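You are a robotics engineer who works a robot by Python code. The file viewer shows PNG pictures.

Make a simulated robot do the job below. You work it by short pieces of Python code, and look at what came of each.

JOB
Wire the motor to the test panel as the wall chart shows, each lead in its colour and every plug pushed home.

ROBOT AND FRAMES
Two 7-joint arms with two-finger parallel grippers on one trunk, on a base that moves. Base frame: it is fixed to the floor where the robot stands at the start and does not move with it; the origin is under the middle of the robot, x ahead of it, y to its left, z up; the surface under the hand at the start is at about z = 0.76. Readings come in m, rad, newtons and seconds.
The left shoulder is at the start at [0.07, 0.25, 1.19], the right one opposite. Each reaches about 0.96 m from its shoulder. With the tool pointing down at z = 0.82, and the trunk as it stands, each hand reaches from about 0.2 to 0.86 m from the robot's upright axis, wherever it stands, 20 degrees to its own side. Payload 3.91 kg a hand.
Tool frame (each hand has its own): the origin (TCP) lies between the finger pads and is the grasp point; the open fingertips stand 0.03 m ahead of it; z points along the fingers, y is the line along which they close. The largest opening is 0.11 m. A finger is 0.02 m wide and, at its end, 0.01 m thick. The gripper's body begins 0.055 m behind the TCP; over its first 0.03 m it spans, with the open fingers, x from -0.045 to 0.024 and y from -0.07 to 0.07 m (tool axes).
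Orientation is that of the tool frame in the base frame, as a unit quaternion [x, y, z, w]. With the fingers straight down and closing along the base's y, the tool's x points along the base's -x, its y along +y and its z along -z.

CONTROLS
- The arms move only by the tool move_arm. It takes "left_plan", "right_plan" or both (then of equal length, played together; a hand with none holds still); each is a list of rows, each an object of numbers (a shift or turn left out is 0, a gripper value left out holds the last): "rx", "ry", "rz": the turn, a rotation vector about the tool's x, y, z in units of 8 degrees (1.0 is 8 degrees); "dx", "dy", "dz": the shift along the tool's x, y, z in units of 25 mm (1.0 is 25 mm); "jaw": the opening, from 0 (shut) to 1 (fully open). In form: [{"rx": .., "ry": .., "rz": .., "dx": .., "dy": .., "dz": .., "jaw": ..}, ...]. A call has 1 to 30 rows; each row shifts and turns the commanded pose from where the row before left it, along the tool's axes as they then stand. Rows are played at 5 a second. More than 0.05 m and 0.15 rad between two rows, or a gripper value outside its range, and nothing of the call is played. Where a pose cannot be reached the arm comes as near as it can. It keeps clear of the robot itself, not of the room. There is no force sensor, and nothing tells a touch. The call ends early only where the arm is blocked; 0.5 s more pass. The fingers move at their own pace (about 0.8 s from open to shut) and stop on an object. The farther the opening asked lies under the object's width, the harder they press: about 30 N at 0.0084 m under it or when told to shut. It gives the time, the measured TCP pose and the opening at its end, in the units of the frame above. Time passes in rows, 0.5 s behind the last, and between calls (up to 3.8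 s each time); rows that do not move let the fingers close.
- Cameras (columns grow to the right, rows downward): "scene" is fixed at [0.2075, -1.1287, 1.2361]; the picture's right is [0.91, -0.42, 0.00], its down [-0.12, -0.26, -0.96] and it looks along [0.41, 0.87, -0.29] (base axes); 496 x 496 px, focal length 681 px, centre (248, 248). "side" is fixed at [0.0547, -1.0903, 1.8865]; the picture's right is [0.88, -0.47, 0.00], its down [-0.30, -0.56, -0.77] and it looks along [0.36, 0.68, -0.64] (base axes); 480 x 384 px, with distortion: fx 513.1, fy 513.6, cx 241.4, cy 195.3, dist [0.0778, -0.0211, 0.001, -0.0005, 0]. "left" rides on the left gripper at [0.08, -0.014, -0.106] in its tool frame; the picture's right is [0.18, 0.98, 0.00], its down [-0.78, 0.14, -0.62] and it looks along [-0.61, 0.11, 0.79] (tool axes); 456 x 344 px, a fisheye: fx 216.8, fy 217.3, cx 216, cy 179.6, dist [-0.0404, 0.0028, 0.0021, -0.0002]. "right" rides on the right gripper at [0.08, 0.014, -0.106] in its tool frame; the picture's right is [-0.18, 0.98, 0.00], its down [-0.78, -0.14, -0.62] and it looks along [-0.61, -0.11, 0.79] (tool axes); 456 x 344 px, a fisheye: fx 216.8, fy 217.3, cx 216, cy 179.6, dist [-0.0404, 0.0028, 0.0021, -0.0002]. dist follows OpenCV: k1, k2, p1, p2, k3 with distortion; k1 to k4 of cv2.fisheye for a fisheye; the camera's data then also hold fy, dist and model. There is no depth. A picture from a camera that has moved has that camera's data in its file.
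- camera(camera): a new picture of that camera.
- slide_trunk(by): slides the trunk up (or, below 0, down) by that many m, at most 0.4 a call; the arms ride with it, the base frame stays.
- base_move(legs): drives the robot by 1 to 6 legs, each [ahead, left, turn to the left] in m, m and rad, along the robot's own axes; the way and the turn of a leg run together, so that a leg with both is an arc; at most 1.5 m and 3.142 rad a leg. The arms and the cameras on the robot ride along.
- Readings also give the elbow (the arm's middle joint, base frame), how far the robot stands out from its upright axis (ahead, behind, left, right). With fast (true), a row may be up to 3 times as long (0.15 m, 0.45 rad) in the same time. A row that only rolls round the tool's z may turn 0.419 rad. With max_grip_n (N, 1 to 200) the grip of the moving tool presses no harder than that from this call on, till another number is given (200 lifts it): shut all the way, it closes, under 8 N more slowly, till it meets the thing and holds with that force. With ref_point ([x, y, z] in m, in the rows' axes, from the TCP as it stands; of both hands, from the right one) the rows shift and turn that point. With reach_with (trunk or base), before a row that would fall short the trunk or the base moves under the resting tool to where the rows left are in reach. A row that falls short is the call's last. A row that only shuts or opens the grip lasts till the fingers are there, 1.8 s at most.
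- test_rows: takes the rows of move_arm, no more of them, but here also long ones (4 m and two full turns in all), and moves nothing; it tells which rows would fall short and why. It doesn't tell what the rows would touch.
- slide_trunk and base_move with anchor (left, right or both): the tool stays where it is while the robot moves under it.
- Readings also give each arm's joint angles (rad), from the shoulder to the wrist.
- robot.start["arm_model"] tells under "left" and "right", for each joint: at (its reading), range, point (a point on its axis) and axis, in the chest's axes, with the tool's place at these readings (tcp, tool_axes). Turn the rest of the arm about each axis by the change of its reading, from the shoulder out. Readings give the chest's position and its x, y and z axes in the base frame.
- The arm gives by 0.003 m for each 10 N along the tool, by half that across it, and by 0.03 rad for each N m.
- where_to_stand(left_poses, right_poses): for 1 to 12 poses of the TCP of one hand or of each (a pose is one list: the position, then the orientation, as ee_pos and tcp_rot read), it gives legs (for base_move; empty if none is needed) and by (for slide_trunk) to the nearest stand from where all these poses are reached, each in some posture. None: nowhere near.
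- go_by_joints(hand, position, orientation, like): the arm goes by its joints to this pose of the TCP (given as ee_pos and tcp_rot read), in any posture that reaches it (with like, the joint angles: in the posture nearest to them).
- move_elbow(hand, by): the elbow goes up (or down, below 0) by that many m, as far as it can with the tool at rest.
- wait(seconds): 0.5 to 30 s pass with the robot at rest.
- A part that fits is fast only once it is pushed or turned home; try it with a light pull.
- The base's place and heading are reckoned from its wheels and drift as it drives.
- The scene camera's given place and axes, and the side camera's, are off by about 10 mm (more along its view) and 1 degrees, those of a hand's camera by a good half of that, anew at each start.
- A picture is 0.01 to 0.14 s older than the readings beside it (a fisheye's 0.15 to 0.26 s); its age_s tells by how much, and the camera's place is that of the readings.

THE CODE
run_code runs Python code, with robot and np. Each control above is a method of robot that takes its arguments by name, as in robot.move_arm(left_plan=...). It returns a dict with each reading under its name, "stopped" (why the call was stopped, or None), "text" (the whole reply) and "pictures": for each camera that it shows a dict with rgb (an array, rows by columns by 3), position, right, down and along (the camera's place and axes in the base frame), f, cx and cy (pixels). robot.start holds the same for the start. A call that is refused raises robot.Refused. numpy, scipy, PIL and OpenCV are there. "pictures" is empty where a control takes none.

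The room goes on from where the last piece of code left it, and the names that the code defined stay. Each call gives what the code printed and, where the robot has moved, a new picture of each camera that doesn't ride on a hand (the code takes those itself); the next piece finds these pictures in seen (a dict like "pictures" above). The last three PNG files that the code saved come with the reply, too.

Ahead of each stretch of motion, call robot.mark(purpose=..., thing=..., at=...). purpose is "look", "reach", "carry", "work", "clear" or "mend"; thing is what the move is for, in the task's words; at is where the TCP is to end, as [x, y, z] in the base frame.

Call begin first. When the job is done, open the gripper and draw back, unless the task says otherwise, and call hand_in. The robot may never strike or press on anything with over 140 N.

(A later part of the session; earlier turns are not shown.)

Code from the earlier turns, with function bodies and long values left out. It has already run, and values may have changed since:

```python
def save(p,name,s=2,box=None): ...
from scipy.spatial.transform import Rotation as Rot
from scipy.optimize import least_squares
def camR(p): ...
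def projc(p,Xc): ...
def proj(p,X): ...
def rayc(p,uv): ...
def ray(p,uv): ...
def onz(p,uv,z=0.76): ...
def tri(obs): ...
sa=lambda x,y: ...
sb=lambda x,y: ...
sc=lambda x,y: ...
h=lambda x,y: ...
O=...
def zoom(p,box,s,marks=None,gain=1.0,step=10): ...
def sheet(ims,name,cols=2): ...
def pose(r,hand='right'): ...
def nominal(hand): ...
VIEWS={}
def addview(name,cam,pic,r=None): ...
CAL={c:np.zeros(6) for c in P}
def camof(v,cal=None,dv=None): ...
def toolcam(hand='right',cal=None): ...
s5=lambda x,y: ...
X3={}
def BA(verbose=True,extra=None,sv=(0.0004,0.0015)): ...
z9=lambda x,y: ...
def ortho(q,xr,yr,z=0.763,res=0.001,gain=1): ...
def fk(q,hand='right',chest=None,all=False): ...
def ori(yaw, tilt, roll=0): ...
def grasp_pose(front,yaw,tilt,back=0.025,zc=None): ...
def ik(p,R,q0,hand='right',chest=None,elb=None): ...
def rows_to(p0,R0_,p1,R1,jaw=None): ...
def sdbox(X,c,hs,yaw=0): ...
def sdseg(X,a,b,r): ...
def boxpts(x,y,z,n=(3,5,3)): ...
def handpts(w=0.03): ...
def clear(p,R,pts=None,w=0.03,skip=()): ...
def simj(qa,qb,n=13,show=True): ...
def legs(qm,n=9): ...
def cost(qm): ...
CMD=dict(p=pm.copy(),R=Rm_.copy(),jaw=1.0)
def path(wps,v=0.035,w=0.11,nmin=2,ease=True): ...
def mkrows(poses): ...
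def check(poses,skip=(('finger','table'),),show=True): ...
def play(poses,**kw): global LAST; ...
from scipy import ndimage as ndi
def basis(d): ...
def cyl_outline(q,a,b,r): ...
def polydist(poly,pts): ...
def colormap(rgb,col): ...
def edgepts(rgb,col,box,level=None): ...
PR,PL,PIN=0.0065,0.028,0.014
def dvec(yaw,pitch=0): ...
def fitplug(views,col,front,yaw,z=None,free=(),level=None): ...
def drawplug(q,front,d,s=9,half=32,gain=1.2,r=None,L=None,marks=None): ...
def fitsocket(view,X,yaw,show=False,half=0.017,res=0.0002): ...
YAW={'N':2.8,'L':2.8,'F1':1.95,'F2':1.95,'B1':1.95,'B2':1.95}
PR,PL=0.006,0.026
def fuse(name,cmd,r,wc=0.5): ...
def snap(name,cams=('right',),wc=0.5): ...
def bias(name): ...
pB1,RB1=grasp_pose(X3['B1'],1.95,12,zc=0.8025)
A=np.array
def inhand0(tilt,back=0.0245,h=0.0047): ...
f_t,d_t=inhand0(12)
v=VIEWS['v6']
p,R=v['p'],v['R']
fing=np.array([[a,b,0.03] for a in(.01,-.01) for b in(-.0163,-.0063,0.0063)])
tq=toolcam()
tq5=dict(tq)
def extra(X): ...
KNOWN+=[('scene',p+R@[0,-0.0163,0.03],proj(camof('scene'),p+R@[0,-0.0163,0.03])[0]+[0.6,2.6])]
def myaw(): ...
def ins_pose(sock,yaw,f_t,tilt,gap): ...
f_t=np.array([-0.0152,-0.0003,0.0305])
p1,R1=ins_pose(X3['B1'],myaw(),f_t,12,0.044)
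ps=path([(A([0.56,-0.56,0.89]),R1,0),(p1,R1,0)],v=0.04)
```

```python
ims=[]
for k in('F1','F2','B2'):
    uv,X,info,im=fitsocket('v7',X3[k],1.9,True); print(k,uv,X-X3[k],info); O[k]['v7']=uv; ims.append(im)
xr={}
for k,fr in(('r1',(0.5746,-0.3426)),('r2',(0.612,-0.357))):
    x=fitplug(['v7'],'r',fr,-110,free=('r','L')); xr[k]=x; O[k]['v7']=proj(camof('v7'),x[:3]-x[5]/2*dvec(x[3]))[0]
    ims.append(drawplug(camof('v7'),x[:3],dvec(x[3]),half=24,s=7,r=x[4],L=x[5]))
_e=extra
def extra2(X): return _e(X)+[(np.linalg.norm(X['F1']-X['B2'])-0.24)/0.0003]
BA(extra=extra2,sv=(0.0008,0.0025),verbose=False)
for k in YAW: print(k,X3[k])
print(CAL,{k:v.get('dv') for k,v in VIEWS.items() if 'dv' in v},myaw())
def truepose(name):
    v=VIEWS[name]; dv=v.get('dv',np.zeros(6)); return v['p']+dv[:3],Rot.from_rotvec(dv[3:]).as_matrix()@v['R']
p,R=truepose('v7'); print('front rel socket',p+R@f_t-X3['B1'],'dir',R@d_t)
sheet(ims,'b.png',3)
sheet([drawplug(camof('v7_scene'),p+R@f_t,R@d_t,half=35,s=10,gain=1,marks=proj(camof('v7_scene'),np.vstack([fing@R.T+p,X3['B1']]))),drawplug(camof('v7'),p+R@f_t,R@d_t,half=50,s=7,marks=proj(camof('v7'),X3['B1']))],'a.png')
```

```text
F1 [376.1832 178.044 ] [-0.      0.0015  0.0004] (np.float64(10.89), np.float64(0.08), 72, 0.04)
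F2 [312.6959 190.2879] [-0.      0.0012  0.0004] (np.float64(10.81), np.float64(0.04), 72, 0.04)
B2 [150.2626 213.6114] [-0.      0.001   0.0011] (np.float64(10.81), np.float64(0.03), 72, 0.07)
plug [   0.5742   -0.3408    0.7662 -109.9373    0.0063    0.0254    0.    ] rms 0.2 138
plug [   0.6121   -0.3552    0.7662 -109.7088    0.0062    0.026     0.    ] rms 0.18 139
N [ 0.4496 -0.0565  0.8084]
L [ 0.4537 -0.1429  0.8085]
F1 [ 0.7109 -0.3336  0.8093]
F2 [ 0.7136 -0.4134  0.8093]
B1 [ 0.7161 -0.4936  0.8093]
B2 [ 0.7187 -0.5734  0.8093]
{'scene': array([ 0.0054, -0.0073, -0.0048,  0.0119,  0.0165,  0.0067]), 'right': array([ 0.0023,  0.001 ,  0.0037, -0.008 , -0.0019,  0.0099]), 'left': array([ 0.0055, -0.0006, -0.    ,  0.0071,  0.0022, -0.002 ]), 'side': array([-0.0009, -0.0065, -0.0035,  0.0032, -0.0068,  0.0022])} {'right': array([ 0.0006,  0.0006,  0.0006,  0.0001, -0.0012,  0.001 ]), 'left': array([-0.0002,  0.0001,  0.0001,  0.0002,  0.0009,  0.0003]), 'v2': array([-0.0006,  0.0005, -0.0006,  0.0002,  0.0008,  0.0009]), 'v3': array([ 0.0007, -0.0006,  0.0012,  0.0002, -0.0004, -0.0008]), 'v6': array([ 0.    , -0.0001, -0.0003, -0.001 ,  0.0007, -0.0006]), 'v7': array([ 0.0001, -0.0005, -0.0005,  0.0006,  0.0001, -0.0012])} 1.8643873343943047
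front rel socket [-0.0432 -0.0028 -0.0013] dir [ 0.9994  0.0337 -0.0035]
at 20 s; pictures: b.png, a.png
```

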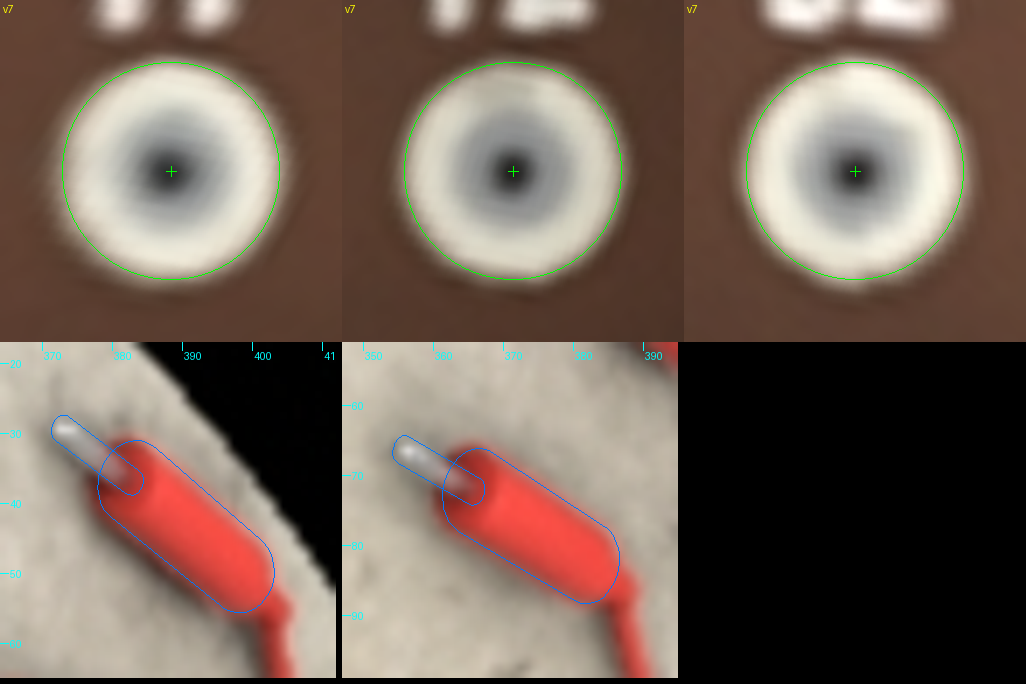

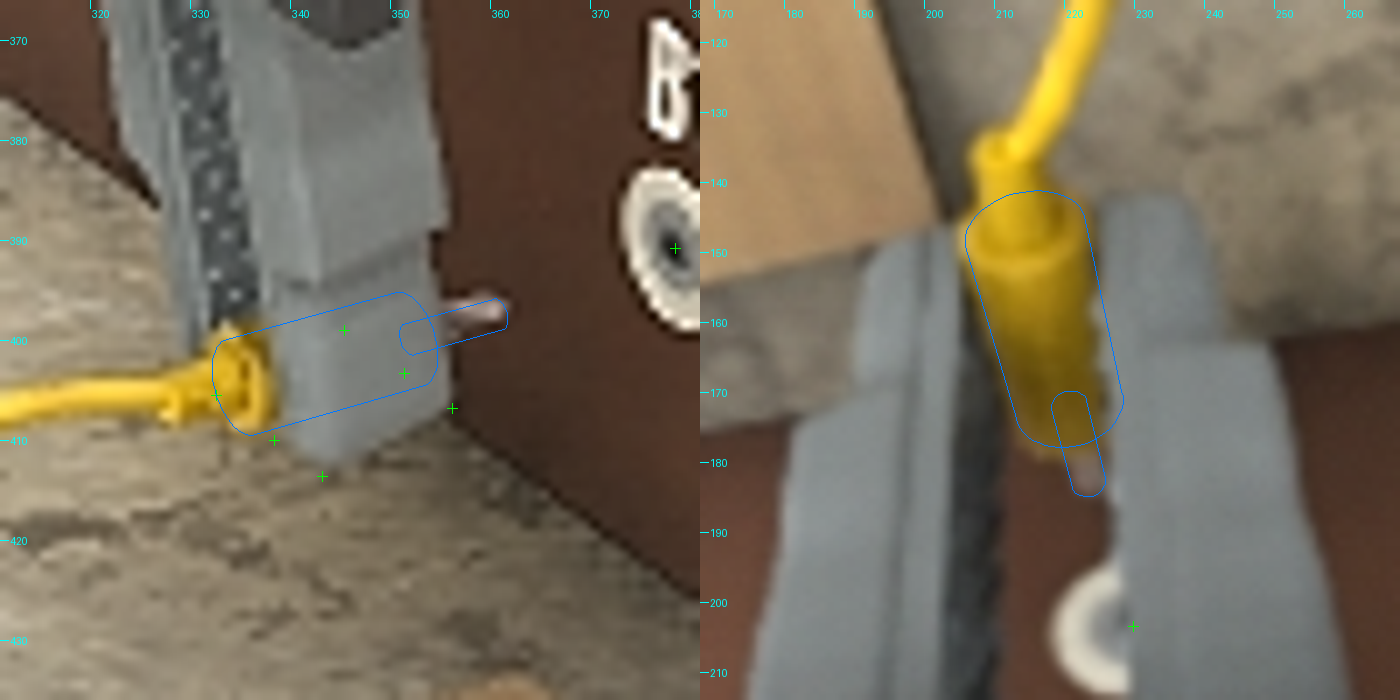

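```python
def hitsbox(o,dirs,lo,hi):
    with np.errstate(divide='ignore',invalid='ignore'):
        t1=(np.array(lo)-o)/dirs; t2=(np.array(hi)-o)/dirs
    tn=np.minimum(t1,t2).max(1); tf=np.maximum(t1,t2).min(1); return (tn<tf),tn
def outline_samples(q,front,d,n_side=14):
    """3D-anchored samples of the silhouette: returns uv, outward normals"""
    o=cyl_outline(q,front-PL*d,front,PR); o=np.vstack([o,o[:1]]); s=np.concatenate([[0],np.cumsum(np.linalg.norm(np.diff(o,axis=0),axis=1))])
    t=np.arange(0,s[-1],0.7); f=lambda t:np.stack([np.interp(t%s[-1],s,o[:,0]),np.interp(t%s[-1],s,o[:,1])],1)
    e=f(t+0.5)-f(t-0.5); n=np.stack([e[:,1],-e[:,0]],1); return f(t),n/np.linalg.norm(n,axis=1)[:,None]
def held_edges(q,col,front,d,p,R,win,w=0.0062,mg=0.0006):
    uv,n=outline_samples(q,front,d); keep=np.ones(len(uv),bool)
    rel=cyl_outline(q,front-(PL+0.014)*d,front-PL*d,0.0040); keep&=polydist(rel,uv)>1.0
    if p is not None:
        o=R.T@(q['position']-p); dirs=np.array([R.T@ray(q,u) for u in uv])
        a=R.T@(front-p); dd=R.T@d
        tp=[]
        for di in dirs:
            s=np.linalg.lstsq(np.stack([di,-dd],1),a-o,rcond=None)[0]; sc_=np.clip(s[1],-PL,0); tp.append((a+sc_*dd-o)@di)
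        tp=np.array(tp)
        s=np.sign(o[1]); ys=sorted([s*(w-mg),s*0.02]); hit,tn=hitsbox(o,dirs,(-0.01-mg,ys[0],-0.06),(0.01+mg,ys[1],0.03+mg)); keep&=~(hit&(tn<tp+0.004))
    m=ndi.gaussian_filter(colormap(q['rgb'],col),0.4); ss=np.arange(-win,win+.01,0.1); pts=[]
    for u,nn in zip(uv[keep],n[keep]):
        L=u+ss[:,None]*nn-0.5; pr_=ndi.map_coordinates(m[int(u[1])-12:int(u[1])+12,int(u[0])-12:int(u[0])+12],[L[:,1]-int(u[1])+12,L[:,0]-int(u[0])+12],order=3); g=-np.gradient(pr_,ss); k=g.argmax()
        if 0<k<len(ss)-1 and g[k]>(4 if col=='k' else 8): pts.append(u+ss[k]*nn)
    return np.array(pts).reshape(-1,2)
def fitheld(name,col,f0,d0,cams=('','_scene'),sp=(0.002,0.0007,0.002),spitch=1.0,show='a.png',sock=None):
    p,R=truepose(name); qs=[camof(name+c) for c in cams]; x=np.zeros(5)
    def mod(x): return p+R@(f0+x[:3]/1000),R@Rot.from_rotvec([0,np.radians(x[3]),np.radians(x[4])]).apply(d0)
    for win in(2.5,1.8,1.5):
        fr,d=mod(x); EP=[held_edges(q,col,fr,d,p,R,win) for q in qs]
        def f(x):
            fr,d=mod(x); r=[polydist(cyl_outline(q,fr-PL*d,fr,PR),e)/0.3/np.sqrt(max(1,len(e)/12)) for q,e in zip(qs,EP) if len(e)]
            return np.concatenate(r+[x[:3]/1000/np.array(sp),[x[3]/spitch,x[4]/0.5]])
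        s=least_squares(f,x,loss='soft_l1',f_scale=0.7); x=s.x
    fr,d=mod(x); sd=np.sqrt(np.diag(np.linalg.inv(s.jac.T@s.jac)))
    print('held',name,'delta',x.round(2),'sd',sd.round(2),[len(e) for e in EP],'f_t',R.T@(fr-p),'dir',d)
    if sock:
        n=dvec(YAW[sock]); e1=np.cross([0,0,1],n); t=fr+PIN*d-X3[sock]; print('  tip rel socket mm: along %.1f left %.2f up %.2f'%(t@n*1000,t@e1*1000,t[2]*1000))
    if show: sheet([drawplug(q,fr,d,half=35 if c=='' else 25,s=10 if c=='' else 14,gain=1.3,marks=np.vstack([e]+([proj(q,X3[sock])] if sock else []))[::-2]) for q,e,c in zip(qs,EP,cams)],show)
    return R.T@(fr-p),R.T@d,fr,d
for k in('F1','F2','B1','B2'): YAW[k]=myaw()
fa=fitheld('v7','y',f_t,d_t,cams=('',),sock='B1',show=None)
fb=fitheld('v7','y',f_t,d_t,sock='B1')
```

```text
held v7 delta [ 2.5   0.45 -4.5  -0.3  -0.11] sd [0.95 0.24 1.25 1.05 0.39] [71] f_t [-0.0127  0.0002  0.026 ] dir [0.9994 0.0355 0.0017]
  tip rel socket mm: along -32.7 left -0.89 up 2.62
held v7 delta [ 0.6   0.06 -2.14 -2.01 -0.19] sd [0.35 0.16 0.59 1.24 0.44] [70, 11] f_t [-0.0146 -0.0002  0.0284] dir [0.9988 0.037  0.0316]
  tip rel socket mm: along -30.3 left -1.26 up 1.12
at 20 s; pictures: a.png
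```

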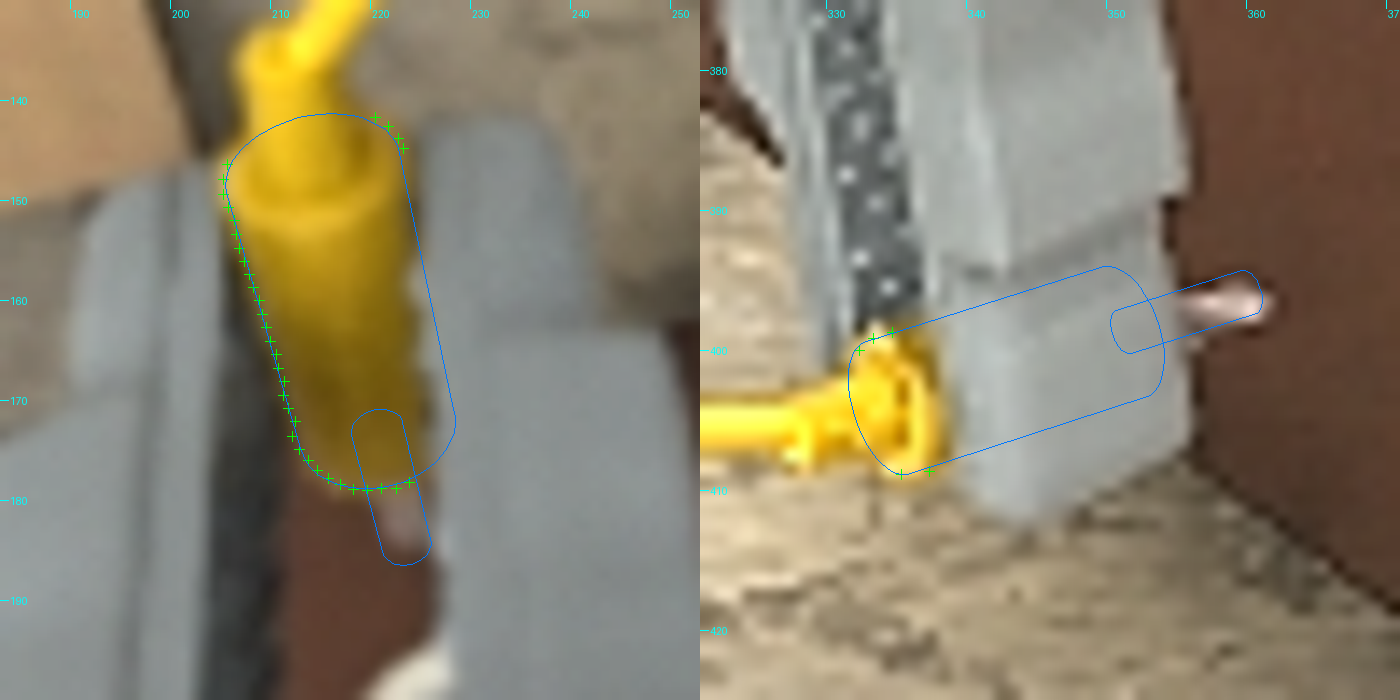

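```python
PL=0.0264
f_t=np.array([-0.0158,-0.0002,0.0300]); d_t=np.array([-0.9781,0,0.2079])
def tiprel(name,sock,f,d):
    p,R=truepose(name); n=dvec(YAW[sock]); e1=np.cross([0,0,1],n); t=p+R@(f+PIN*d)-X3[sock]; return np.array([t@n,t@e1,t[2]])*1000
def shift(sock,along=0,left=0,up=0):
    n=dvec(YAW[sock]); return (along*n+left*np.cross([0,0,1],n)+np.array([0,0,up]))/1000
t=tiprel('v7','B1',f_t,d_t); print(t)
play(path([(CMD['p']+shift('B1',-3-t[0],-t[1],-t[2]),CMD['R'],0)],v=0.012))
def localfix(name,socks,sv=(0.001,0.003),show=False):
    """pose of a hand view from the known sockets"""
    v=VIEWS[name]; v['dv']=np.zeros(6); obs={}
    for k in socks:
        uv,X,info,im=fitsocket(name,X3[k],YAW[k]); obs[k]=uv; print('  ',k,((X-X3[k])*1000).round(2),info)
    def f(x):
        q=camof(v,None,x); return np.concatenate([((proj(q,X3[k])[0]-uv)/0.12) for k,uv in obs.items()]+[x[:3]/sv[0],x[3:]/sv[1]])
    s=least_squares(f,np.zeros(6),x_scale=0.001); v['dv']=s.x; v['obs']=obs; print('  dv',(s.x*1000).round(2),'res',(s.fun[:-6]*0.12).round(2),'true-cmd',(bias(name)*1000).round(2))
def showheld(name,sock,f,d,fn='a.png',cams=('','_scene')):
    p,R=truepose(name); print('tip rel',tiprel(name,sock,f,d).round(2))
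    ims=[]
    for c in cams:
        q=camof(name+c); hf,s=(35,10) if c=='' else (25,14)
        ims.append(drawplug(q,p+R@f,R@d,half=hf,s=s,gain=1.3,marks=proj(q,X3[sock])))
    for c in cams:
        q=camof(name+c); hf,s=(35,10) if c=='' else (25,14); cc=proj(q,p+R@(f-0.008*d))[0]
        ims.append(zoom(q,(int(cc[0]-hf),int(cc[1]-hf),int(cc[0]+hf),int(cc[1]+hf)),s,gain=1.0 if c else 1.3))
    sheet(ims,fn,len(cams))
snap('v8',('right','scene')); localfix('v8',['F1','F2','B2']); showheld('v8','B1',f_t,d_t)
```

```text
[-28.8323  -1.2658  -0.7334]
t 21.0 stopped None pos [ 0.6762 -0.4931  0.8366] err mm [-0.5  0.6  0.2] rot err mrad [0.3 7.1 2.5] w 0.0114 
  q [1.555, 0.986, -2.009, 1.307, 1.618, -0.934, 0.298] elbow [0.3069, -0.5741, 1.1785] chest [0.005, -0.0024, 1.1911]
   F1 [ 0.03 -0.78  1.3 ] (np.float64(10.79), np.float64(0.06), 72, 0.03)
   F2 [ 0.   -0.05  1.32] (np.float64(10.72), np.float64(0.05), 72, 0.03)
   B2 [-0.04  1.17  1.58] (np.float64(10.72), np.float64(0.05), 72, 0.05)
  dv [-1.09 -0.51 -0.57  1.28  0.51  0.13] res [ 0.02 -0.03 -0.02  0.04 -0.01 -0.03] true-cmd [-1.34 -0.2  -0.47]
tip rel [-5.14  0.87  0.4 ]
at 21 s; pictures: scene, side, a.png
```

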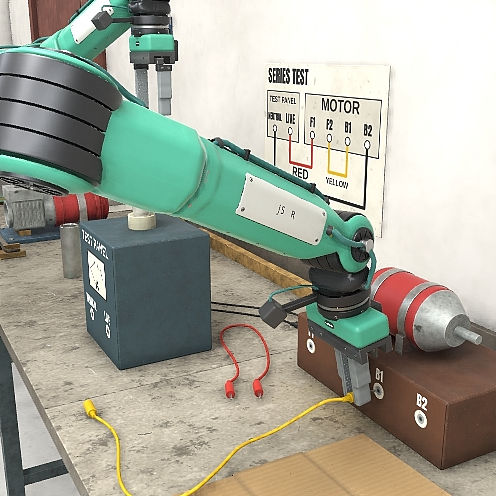

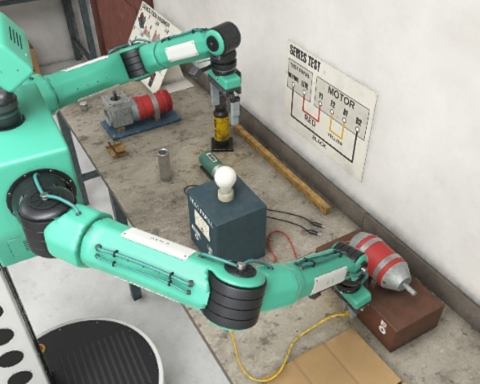

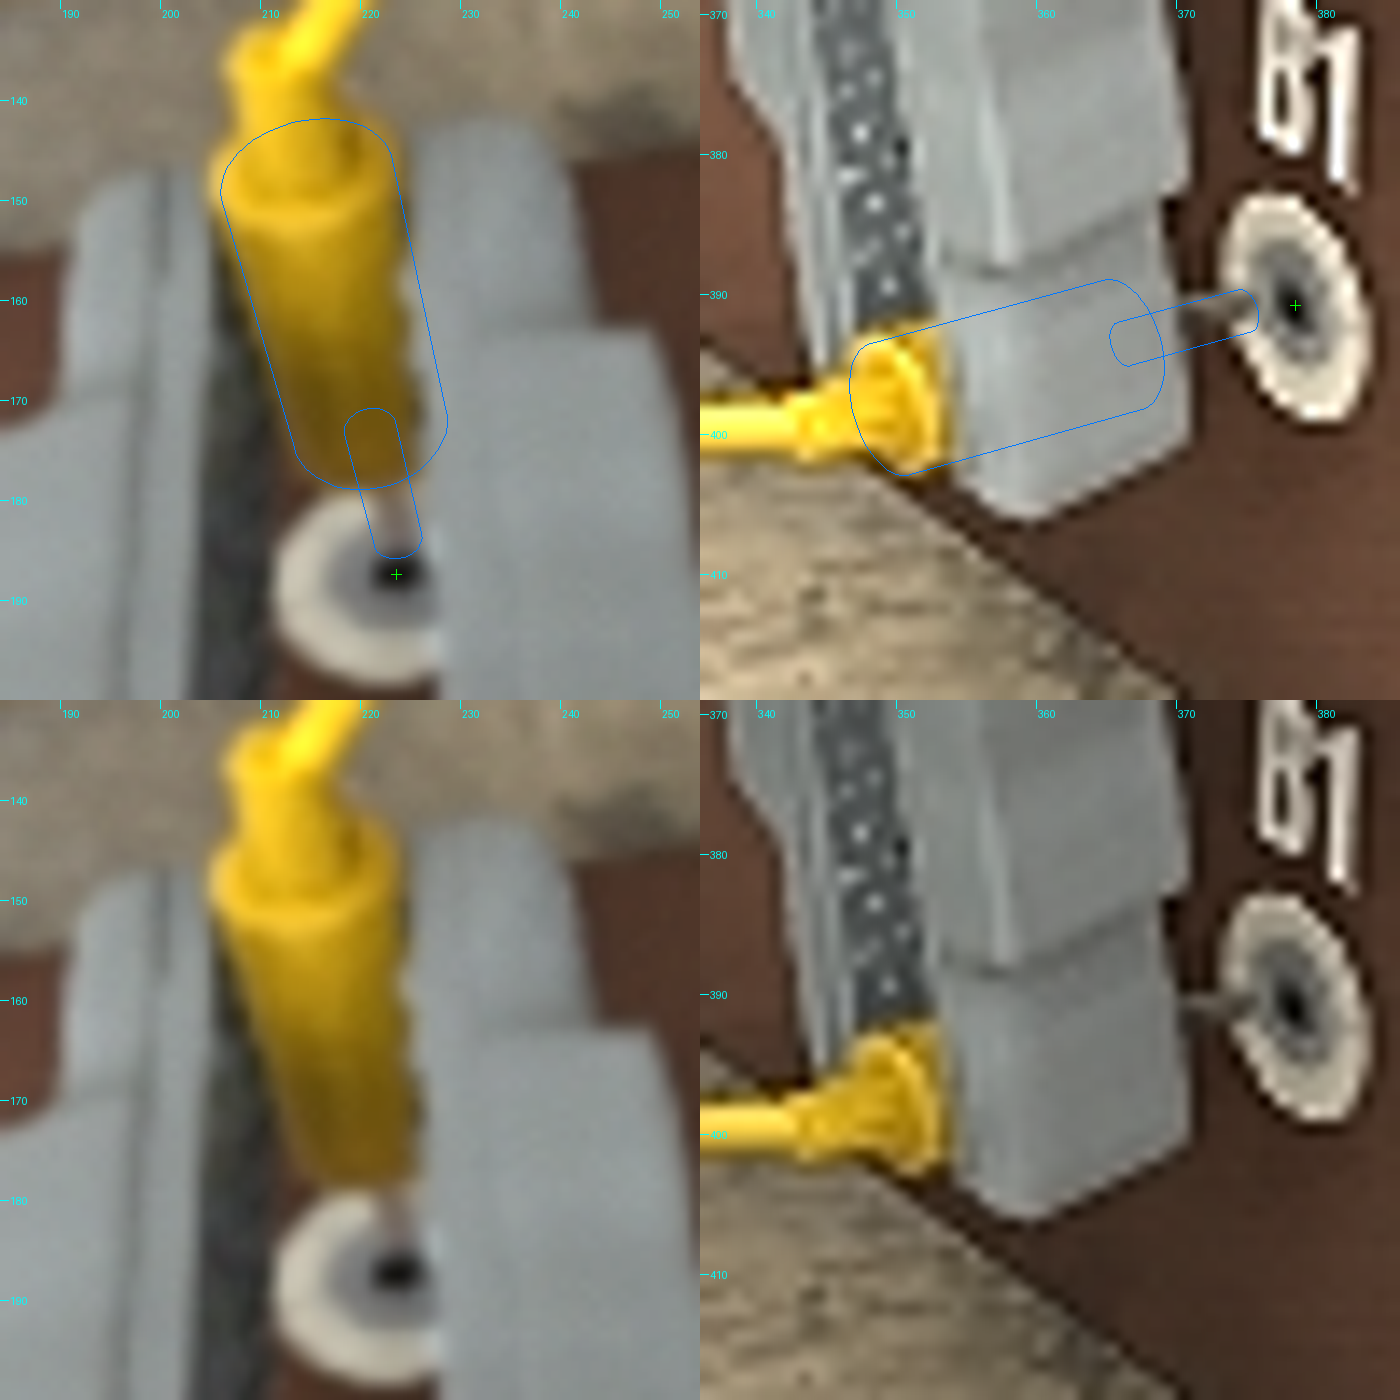

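```python
robot.mark(purpose='work',thing='push the yellow plug home in socket B1',at=[float(v) for v in CMD['p']+shift('B1',19,-0.7,-0.6)])
p0=CMD['p'].copy(); R=CMD['R']
play([(p0+shift('B1',2.5,-0.7,-0.6),R,0),(p0+shift('B1',6,-0.7,-0.6),R,0),(p0+shift('B1',10,-0.7,-0.6),R,0)])
snap('v9',('right','scene')); localfix('v9',['F1','F2','B2']); showheld('v9','B1',f_t,d_t)
```

```text
t 21.9 stopped None pos [ 0.6849 -0.4947  0.8347] err mm [-1.8 -0.6 -1.1] rot err mrad [-1.7  9.1  2.3] w 0.0114 
  q [1.545, 0.963, -1.998, 1.269, 1.634, -0.941, 0.278] elbow [0.3159, -0.5679, 1.1752] chest [0.0046, -0.0025, 1.1911]
   F1 [ 0.06 -1.94  1.3 ] (np.float64(10.71), np.float64(0.11), 72, 0.06)
   F2 [ 0.03 -0.85  1.28] (np.float64(10.64), np.float64(0.03), 72, 0.03)
   B2 [-0.04  1.24  1.42] (np.float64(10.68), np.float64(0.05), 72, 0.05)
  dv [-1.72 -0.1   0.09  0.66  0.4   0.15] res [ 0.01 -0.03  0.01  0.03 -0.02 -0.02] true-cmd [-2.64 -0.4  -0.46]
tip rel [ 3.5   0.02 -0.27]
at 22 s; pictures: scene, side, a.png
```

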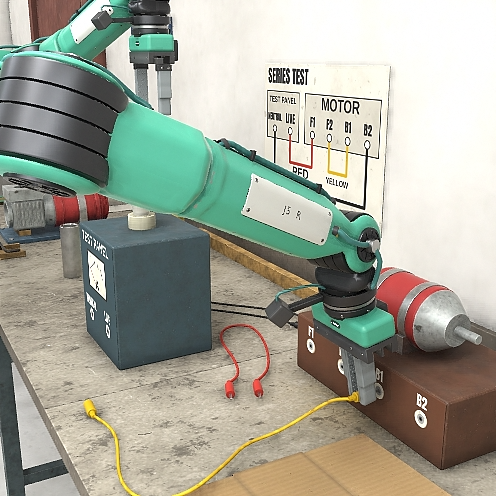

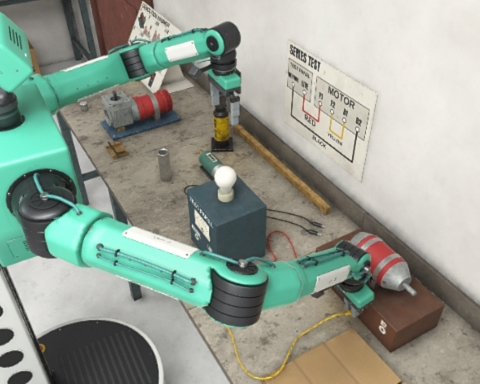

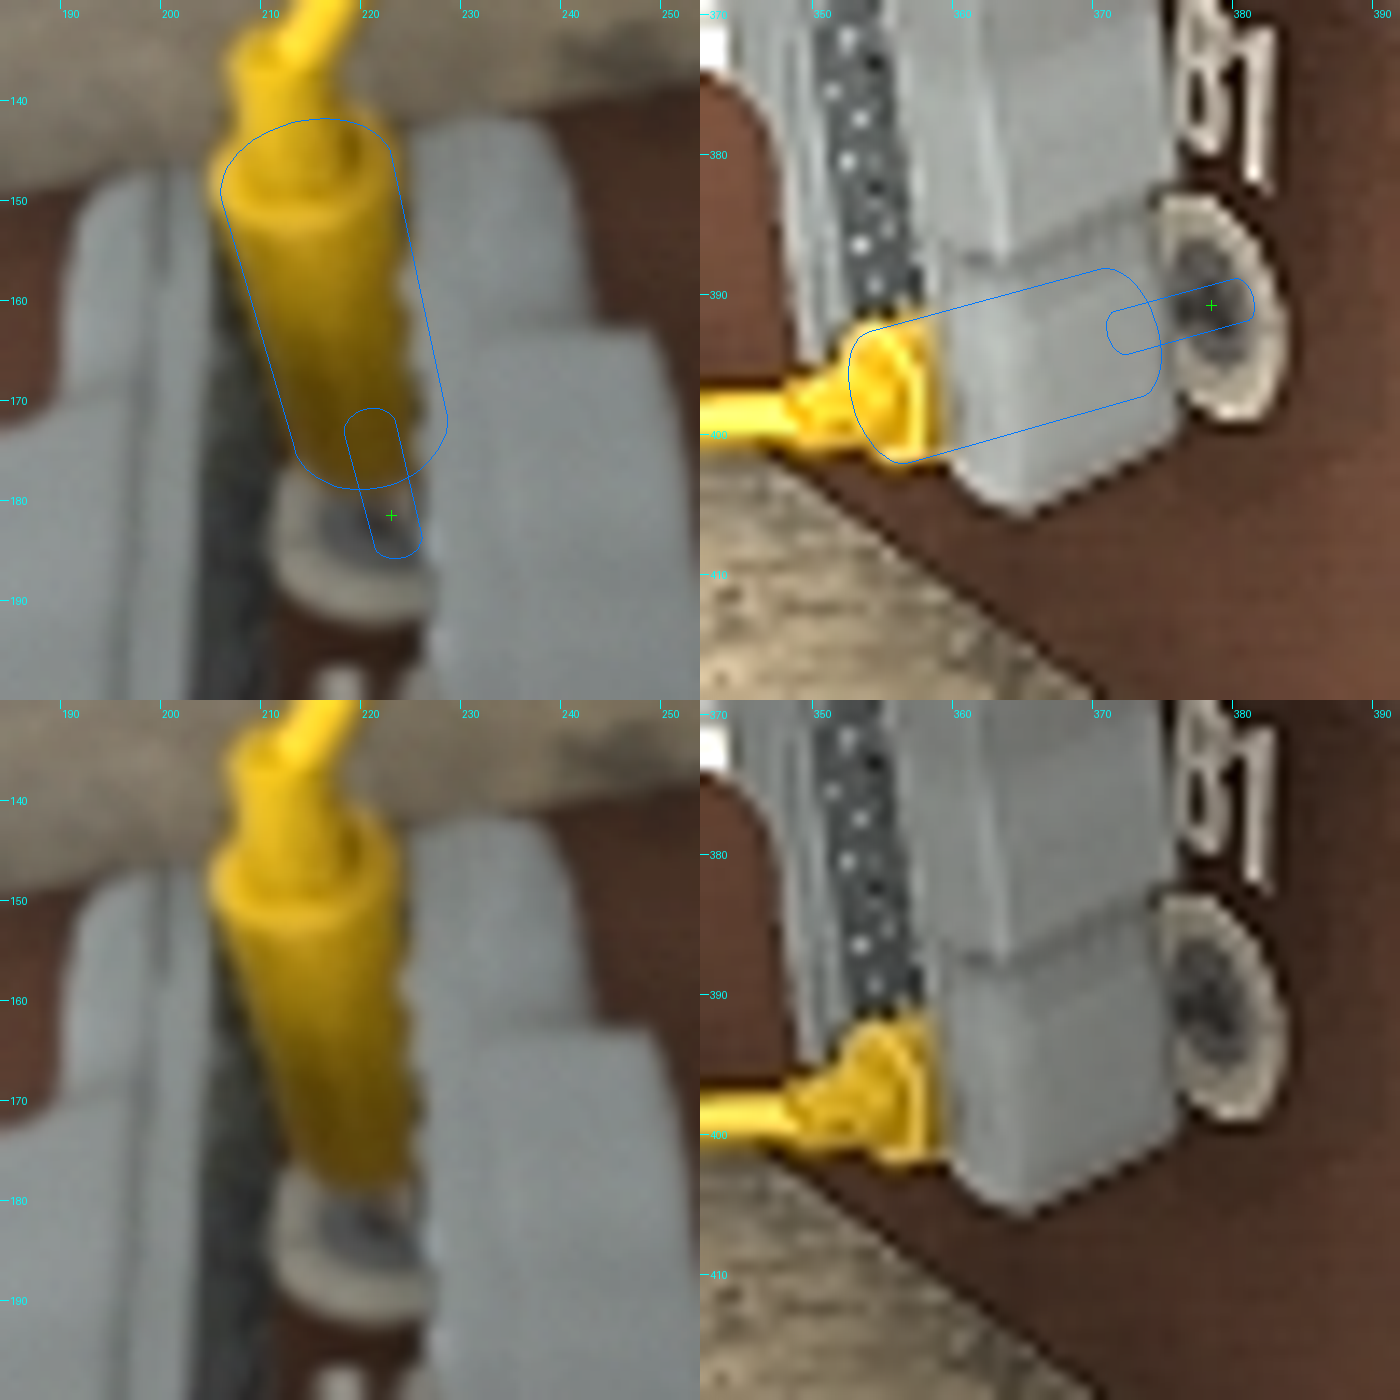

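```python
p0=CMD['p'].copy()
play([(p0+shift('B1',4),R,0),(p0+shift('B1',8),R,0),(p0+shift('B1',11),R,0),(p0+shift('B1',13),R,0)])
snap('v10',('right','scene'),wc=0); localfix('v10',['F1','F2','B2'],sv=(0.0015,0.003)); showheld('v10','B1',f_t,d_t)
```

```text
t 23.0 stopped None pos [ 0.6947 -0.494   0.835 ] err mm [-5.  -0.3 -0.8] rot err mrad [-1.9 19.   2.3] w 0.0114 
  q [1.534, 0.929, -1.997, 1.21, 1.667, -0.949, 0.244] elbow [0.3233, -0.5608, 1.1772] chest [0.0039, -0.0004, 1.1946]
   F1 [ 0.02 -0.49 -0.28] (np.float64(10.81), np.float64(0.12), 72, 0.04)
   F2 [ 0.   -0.11 -0.37] (np.float64(10.73), np.float64(0.02), 72, 0.04)
   B2 [-0.01  0.39 -0.14] (np.float64(10.8), np.float64(0.04), 72, 0.05)
  dv [-0.4  -0.12  0.6   0.87  0.02  0.13] res [ 0.01 -0.05  0.    0.07 -0.   -0.03] true-cmd [-5.43 -0.45 -0.21]
tip rel [13.51  0.03 -0.29]
at 23 s; pictures: scene, side, a.png
```

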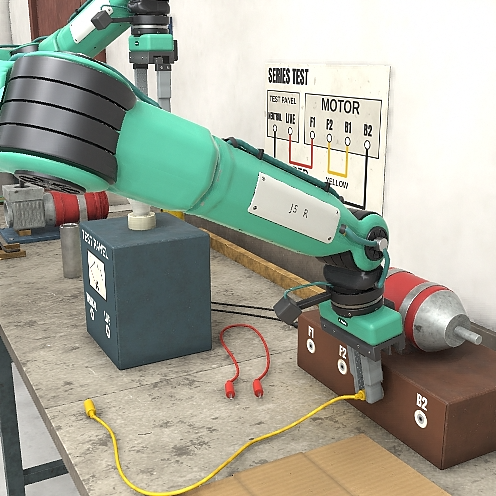

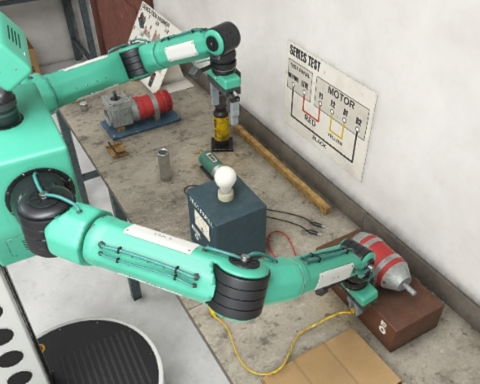

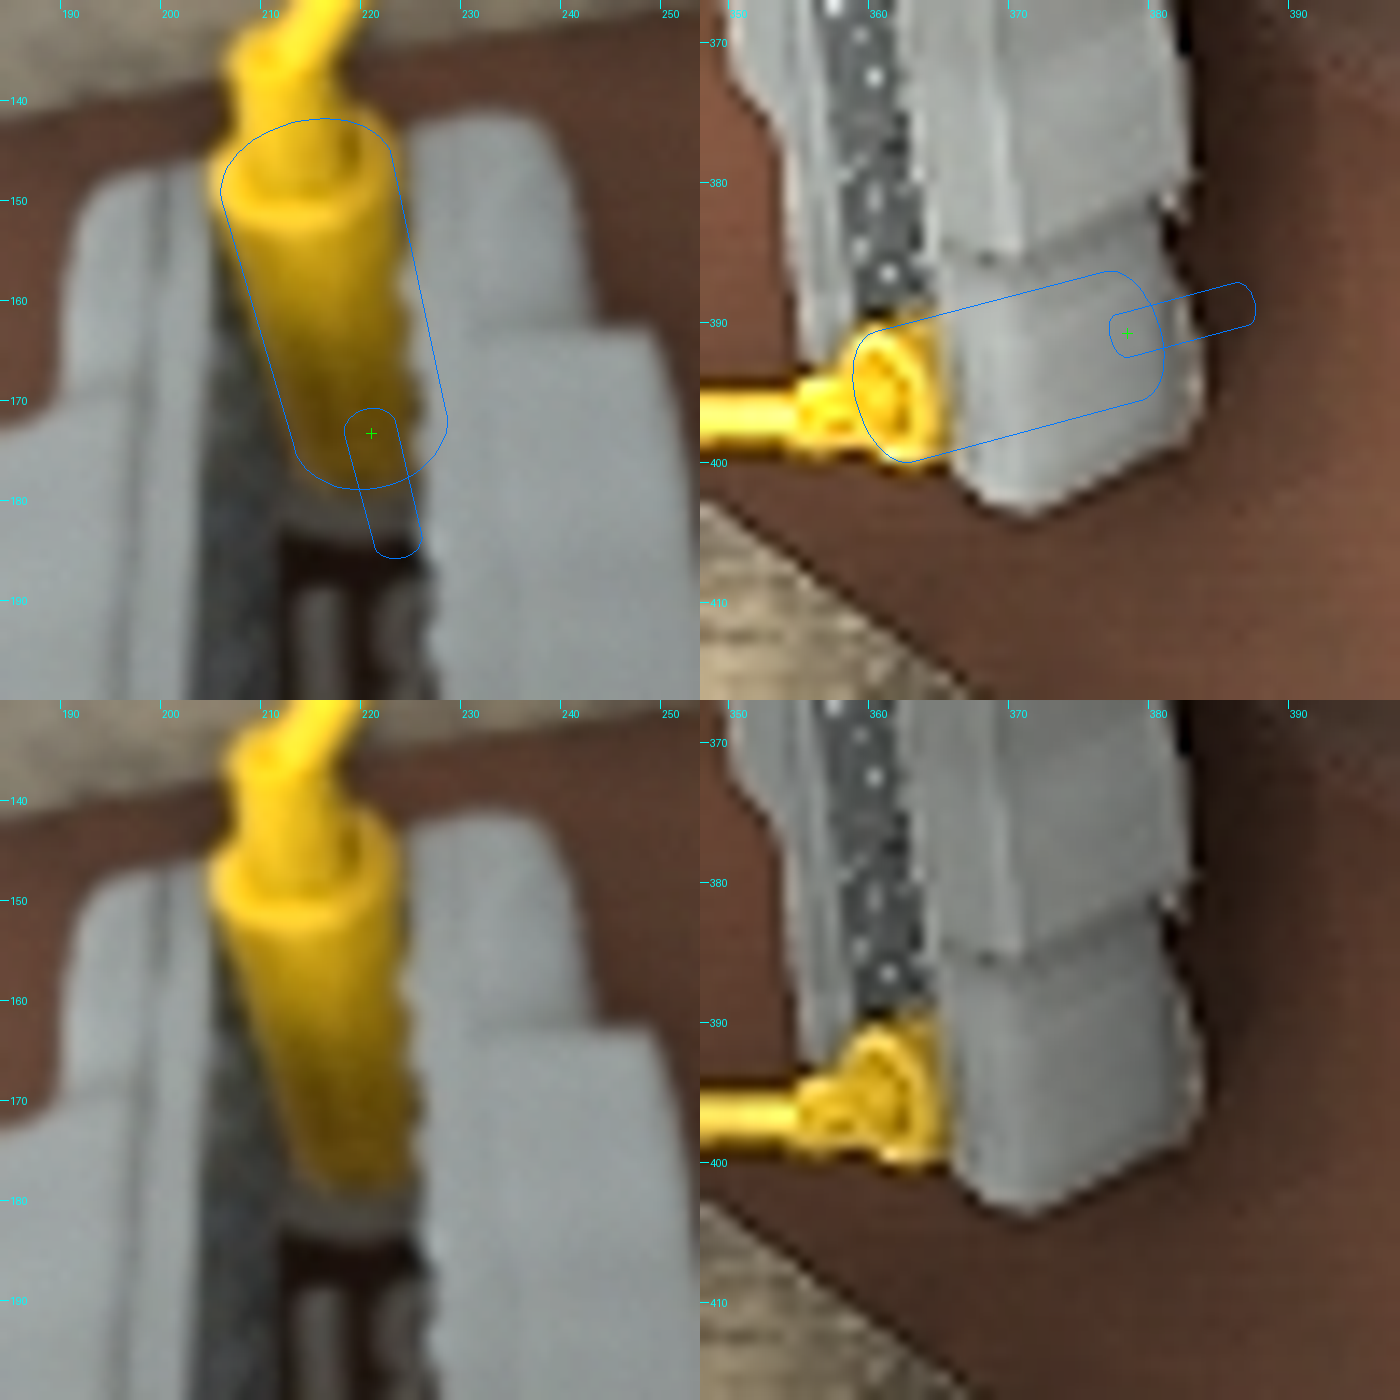

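```python
p0=CMD['p'].copy()
play([(p0+shift('B1',2),R,0),(p0+shift('B1',3.5),R,0)])
snap('v11',('right','scene'),wc=0); localfix('v11',['F1','F2','B2'],sv=(0.0015,0.003)); showheld('v11','B1',f_t,d_t)
```

```text
t 23.7 stopped None pos [ 0.6948 -0.494   0.8351] err mm [-8.4 -0.4 -0.7] rot err mrad [-1.9 23.   2.3] w 0.0114 
  q [1.529, 0.922, -1.993, 1.196, 1.674, -0.956, 0.236] elbow [0.3257, -0.5575, 1.1744] chest [0.0023, -0.0008, 1.1946]
   F1 [-0.    0.09 -0.6 ] (np.float64(10.9), np.float64(0.07), 72, 0.04)
   F2 [-0.01  0.18 -0.76] (np.float64(10.78), np.float64(0.02), 72, 0.03)
   B2 [ 0.   -0.09 -0.69] (np.float64(10.81), np.float64(0.08), 72, 0.04)
  dv [ 0.17 -0.1   0.54  0.42 -0.05  0.69] res [ 0.01 -0.05 -0.    0.07  0.   -0.02] true-cmd [-8.25 -0.54 -0.16]
tip rel [14.11  0.03 -0.34]
at 24 s; pictures: scene, side, a.png
```

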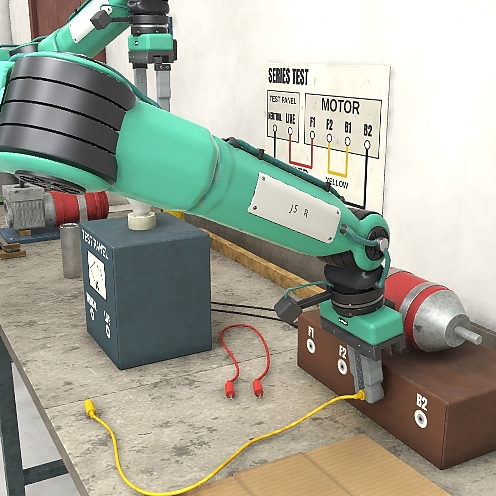

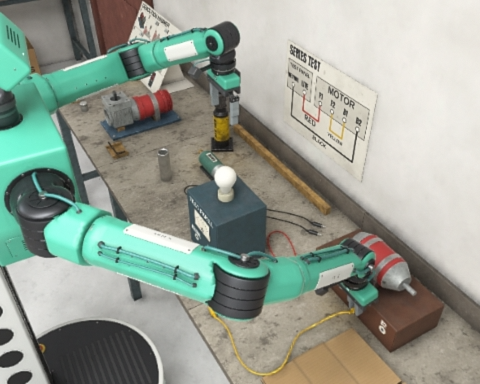

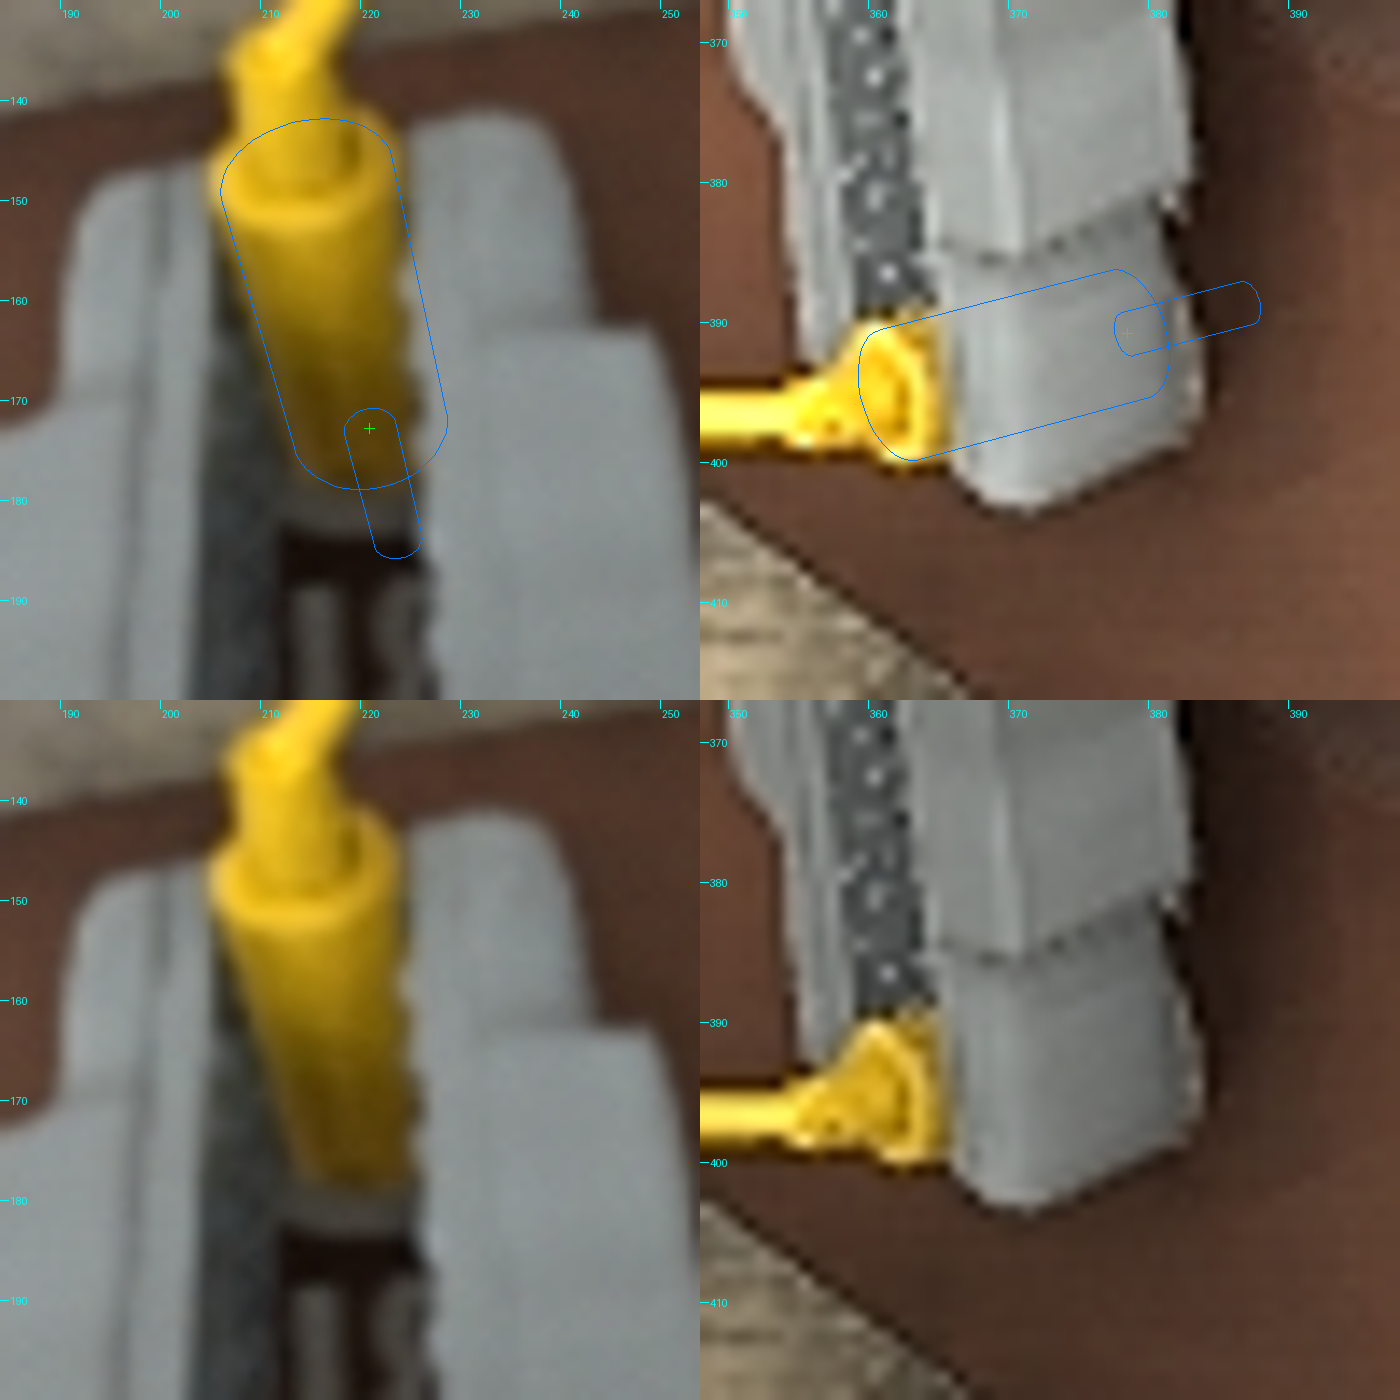

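```python
p0=CMD['p'].copy()
play([(p0+shift('B1',-5),R,0),(p0+shift('B1',-9),R,0),(p0+shift('B1',-11),R,0)])
snap('v12',('right','scene'),wc=0); localfix('v12',['F1','F2','B2'],sv=(0.0015,0.003)); showheld('v12','B1',f_t,d_t)
```

```text
t 24.4 stopped None pos [ 0.6943 -0.4939  0.8346] err mm [ 2.1  0.  -1.2] rot err mrad [-1.6  5.1  2.3] w 0.0114 
  q [1.536, 0.944, -1.993, 1.234, 1.646, -0.935, 0.264] elbow [0.3186, -0.5613, 1.1805] chest [0.0067, -0.0021, 1.1947]
   F1 [-0.02  0.68 -1.1 ] (np.float64(10.89), np.float64(0.11), 72, 0.05)
   F2 [-0.01  0.4  -1.16] (np.float64(10.8), np.float64(0.01), 72, 0.04)
   B2 [-0.    0.01 -0.8 ] (np.float64(10.76), np.float64(0.08), 72, 0.04)
  dv [ 0.32 -0.16  0.67  0.54 -0.08 -0.92] res [-0.01 -0.06  0.02  0.09 -0.01 -0.03] true-cmd [ 2.39 -0.14 -0.53]
tip rel [14.14  0.01 -0.19]
at 24 s; pictures: scene, side, a.png
```

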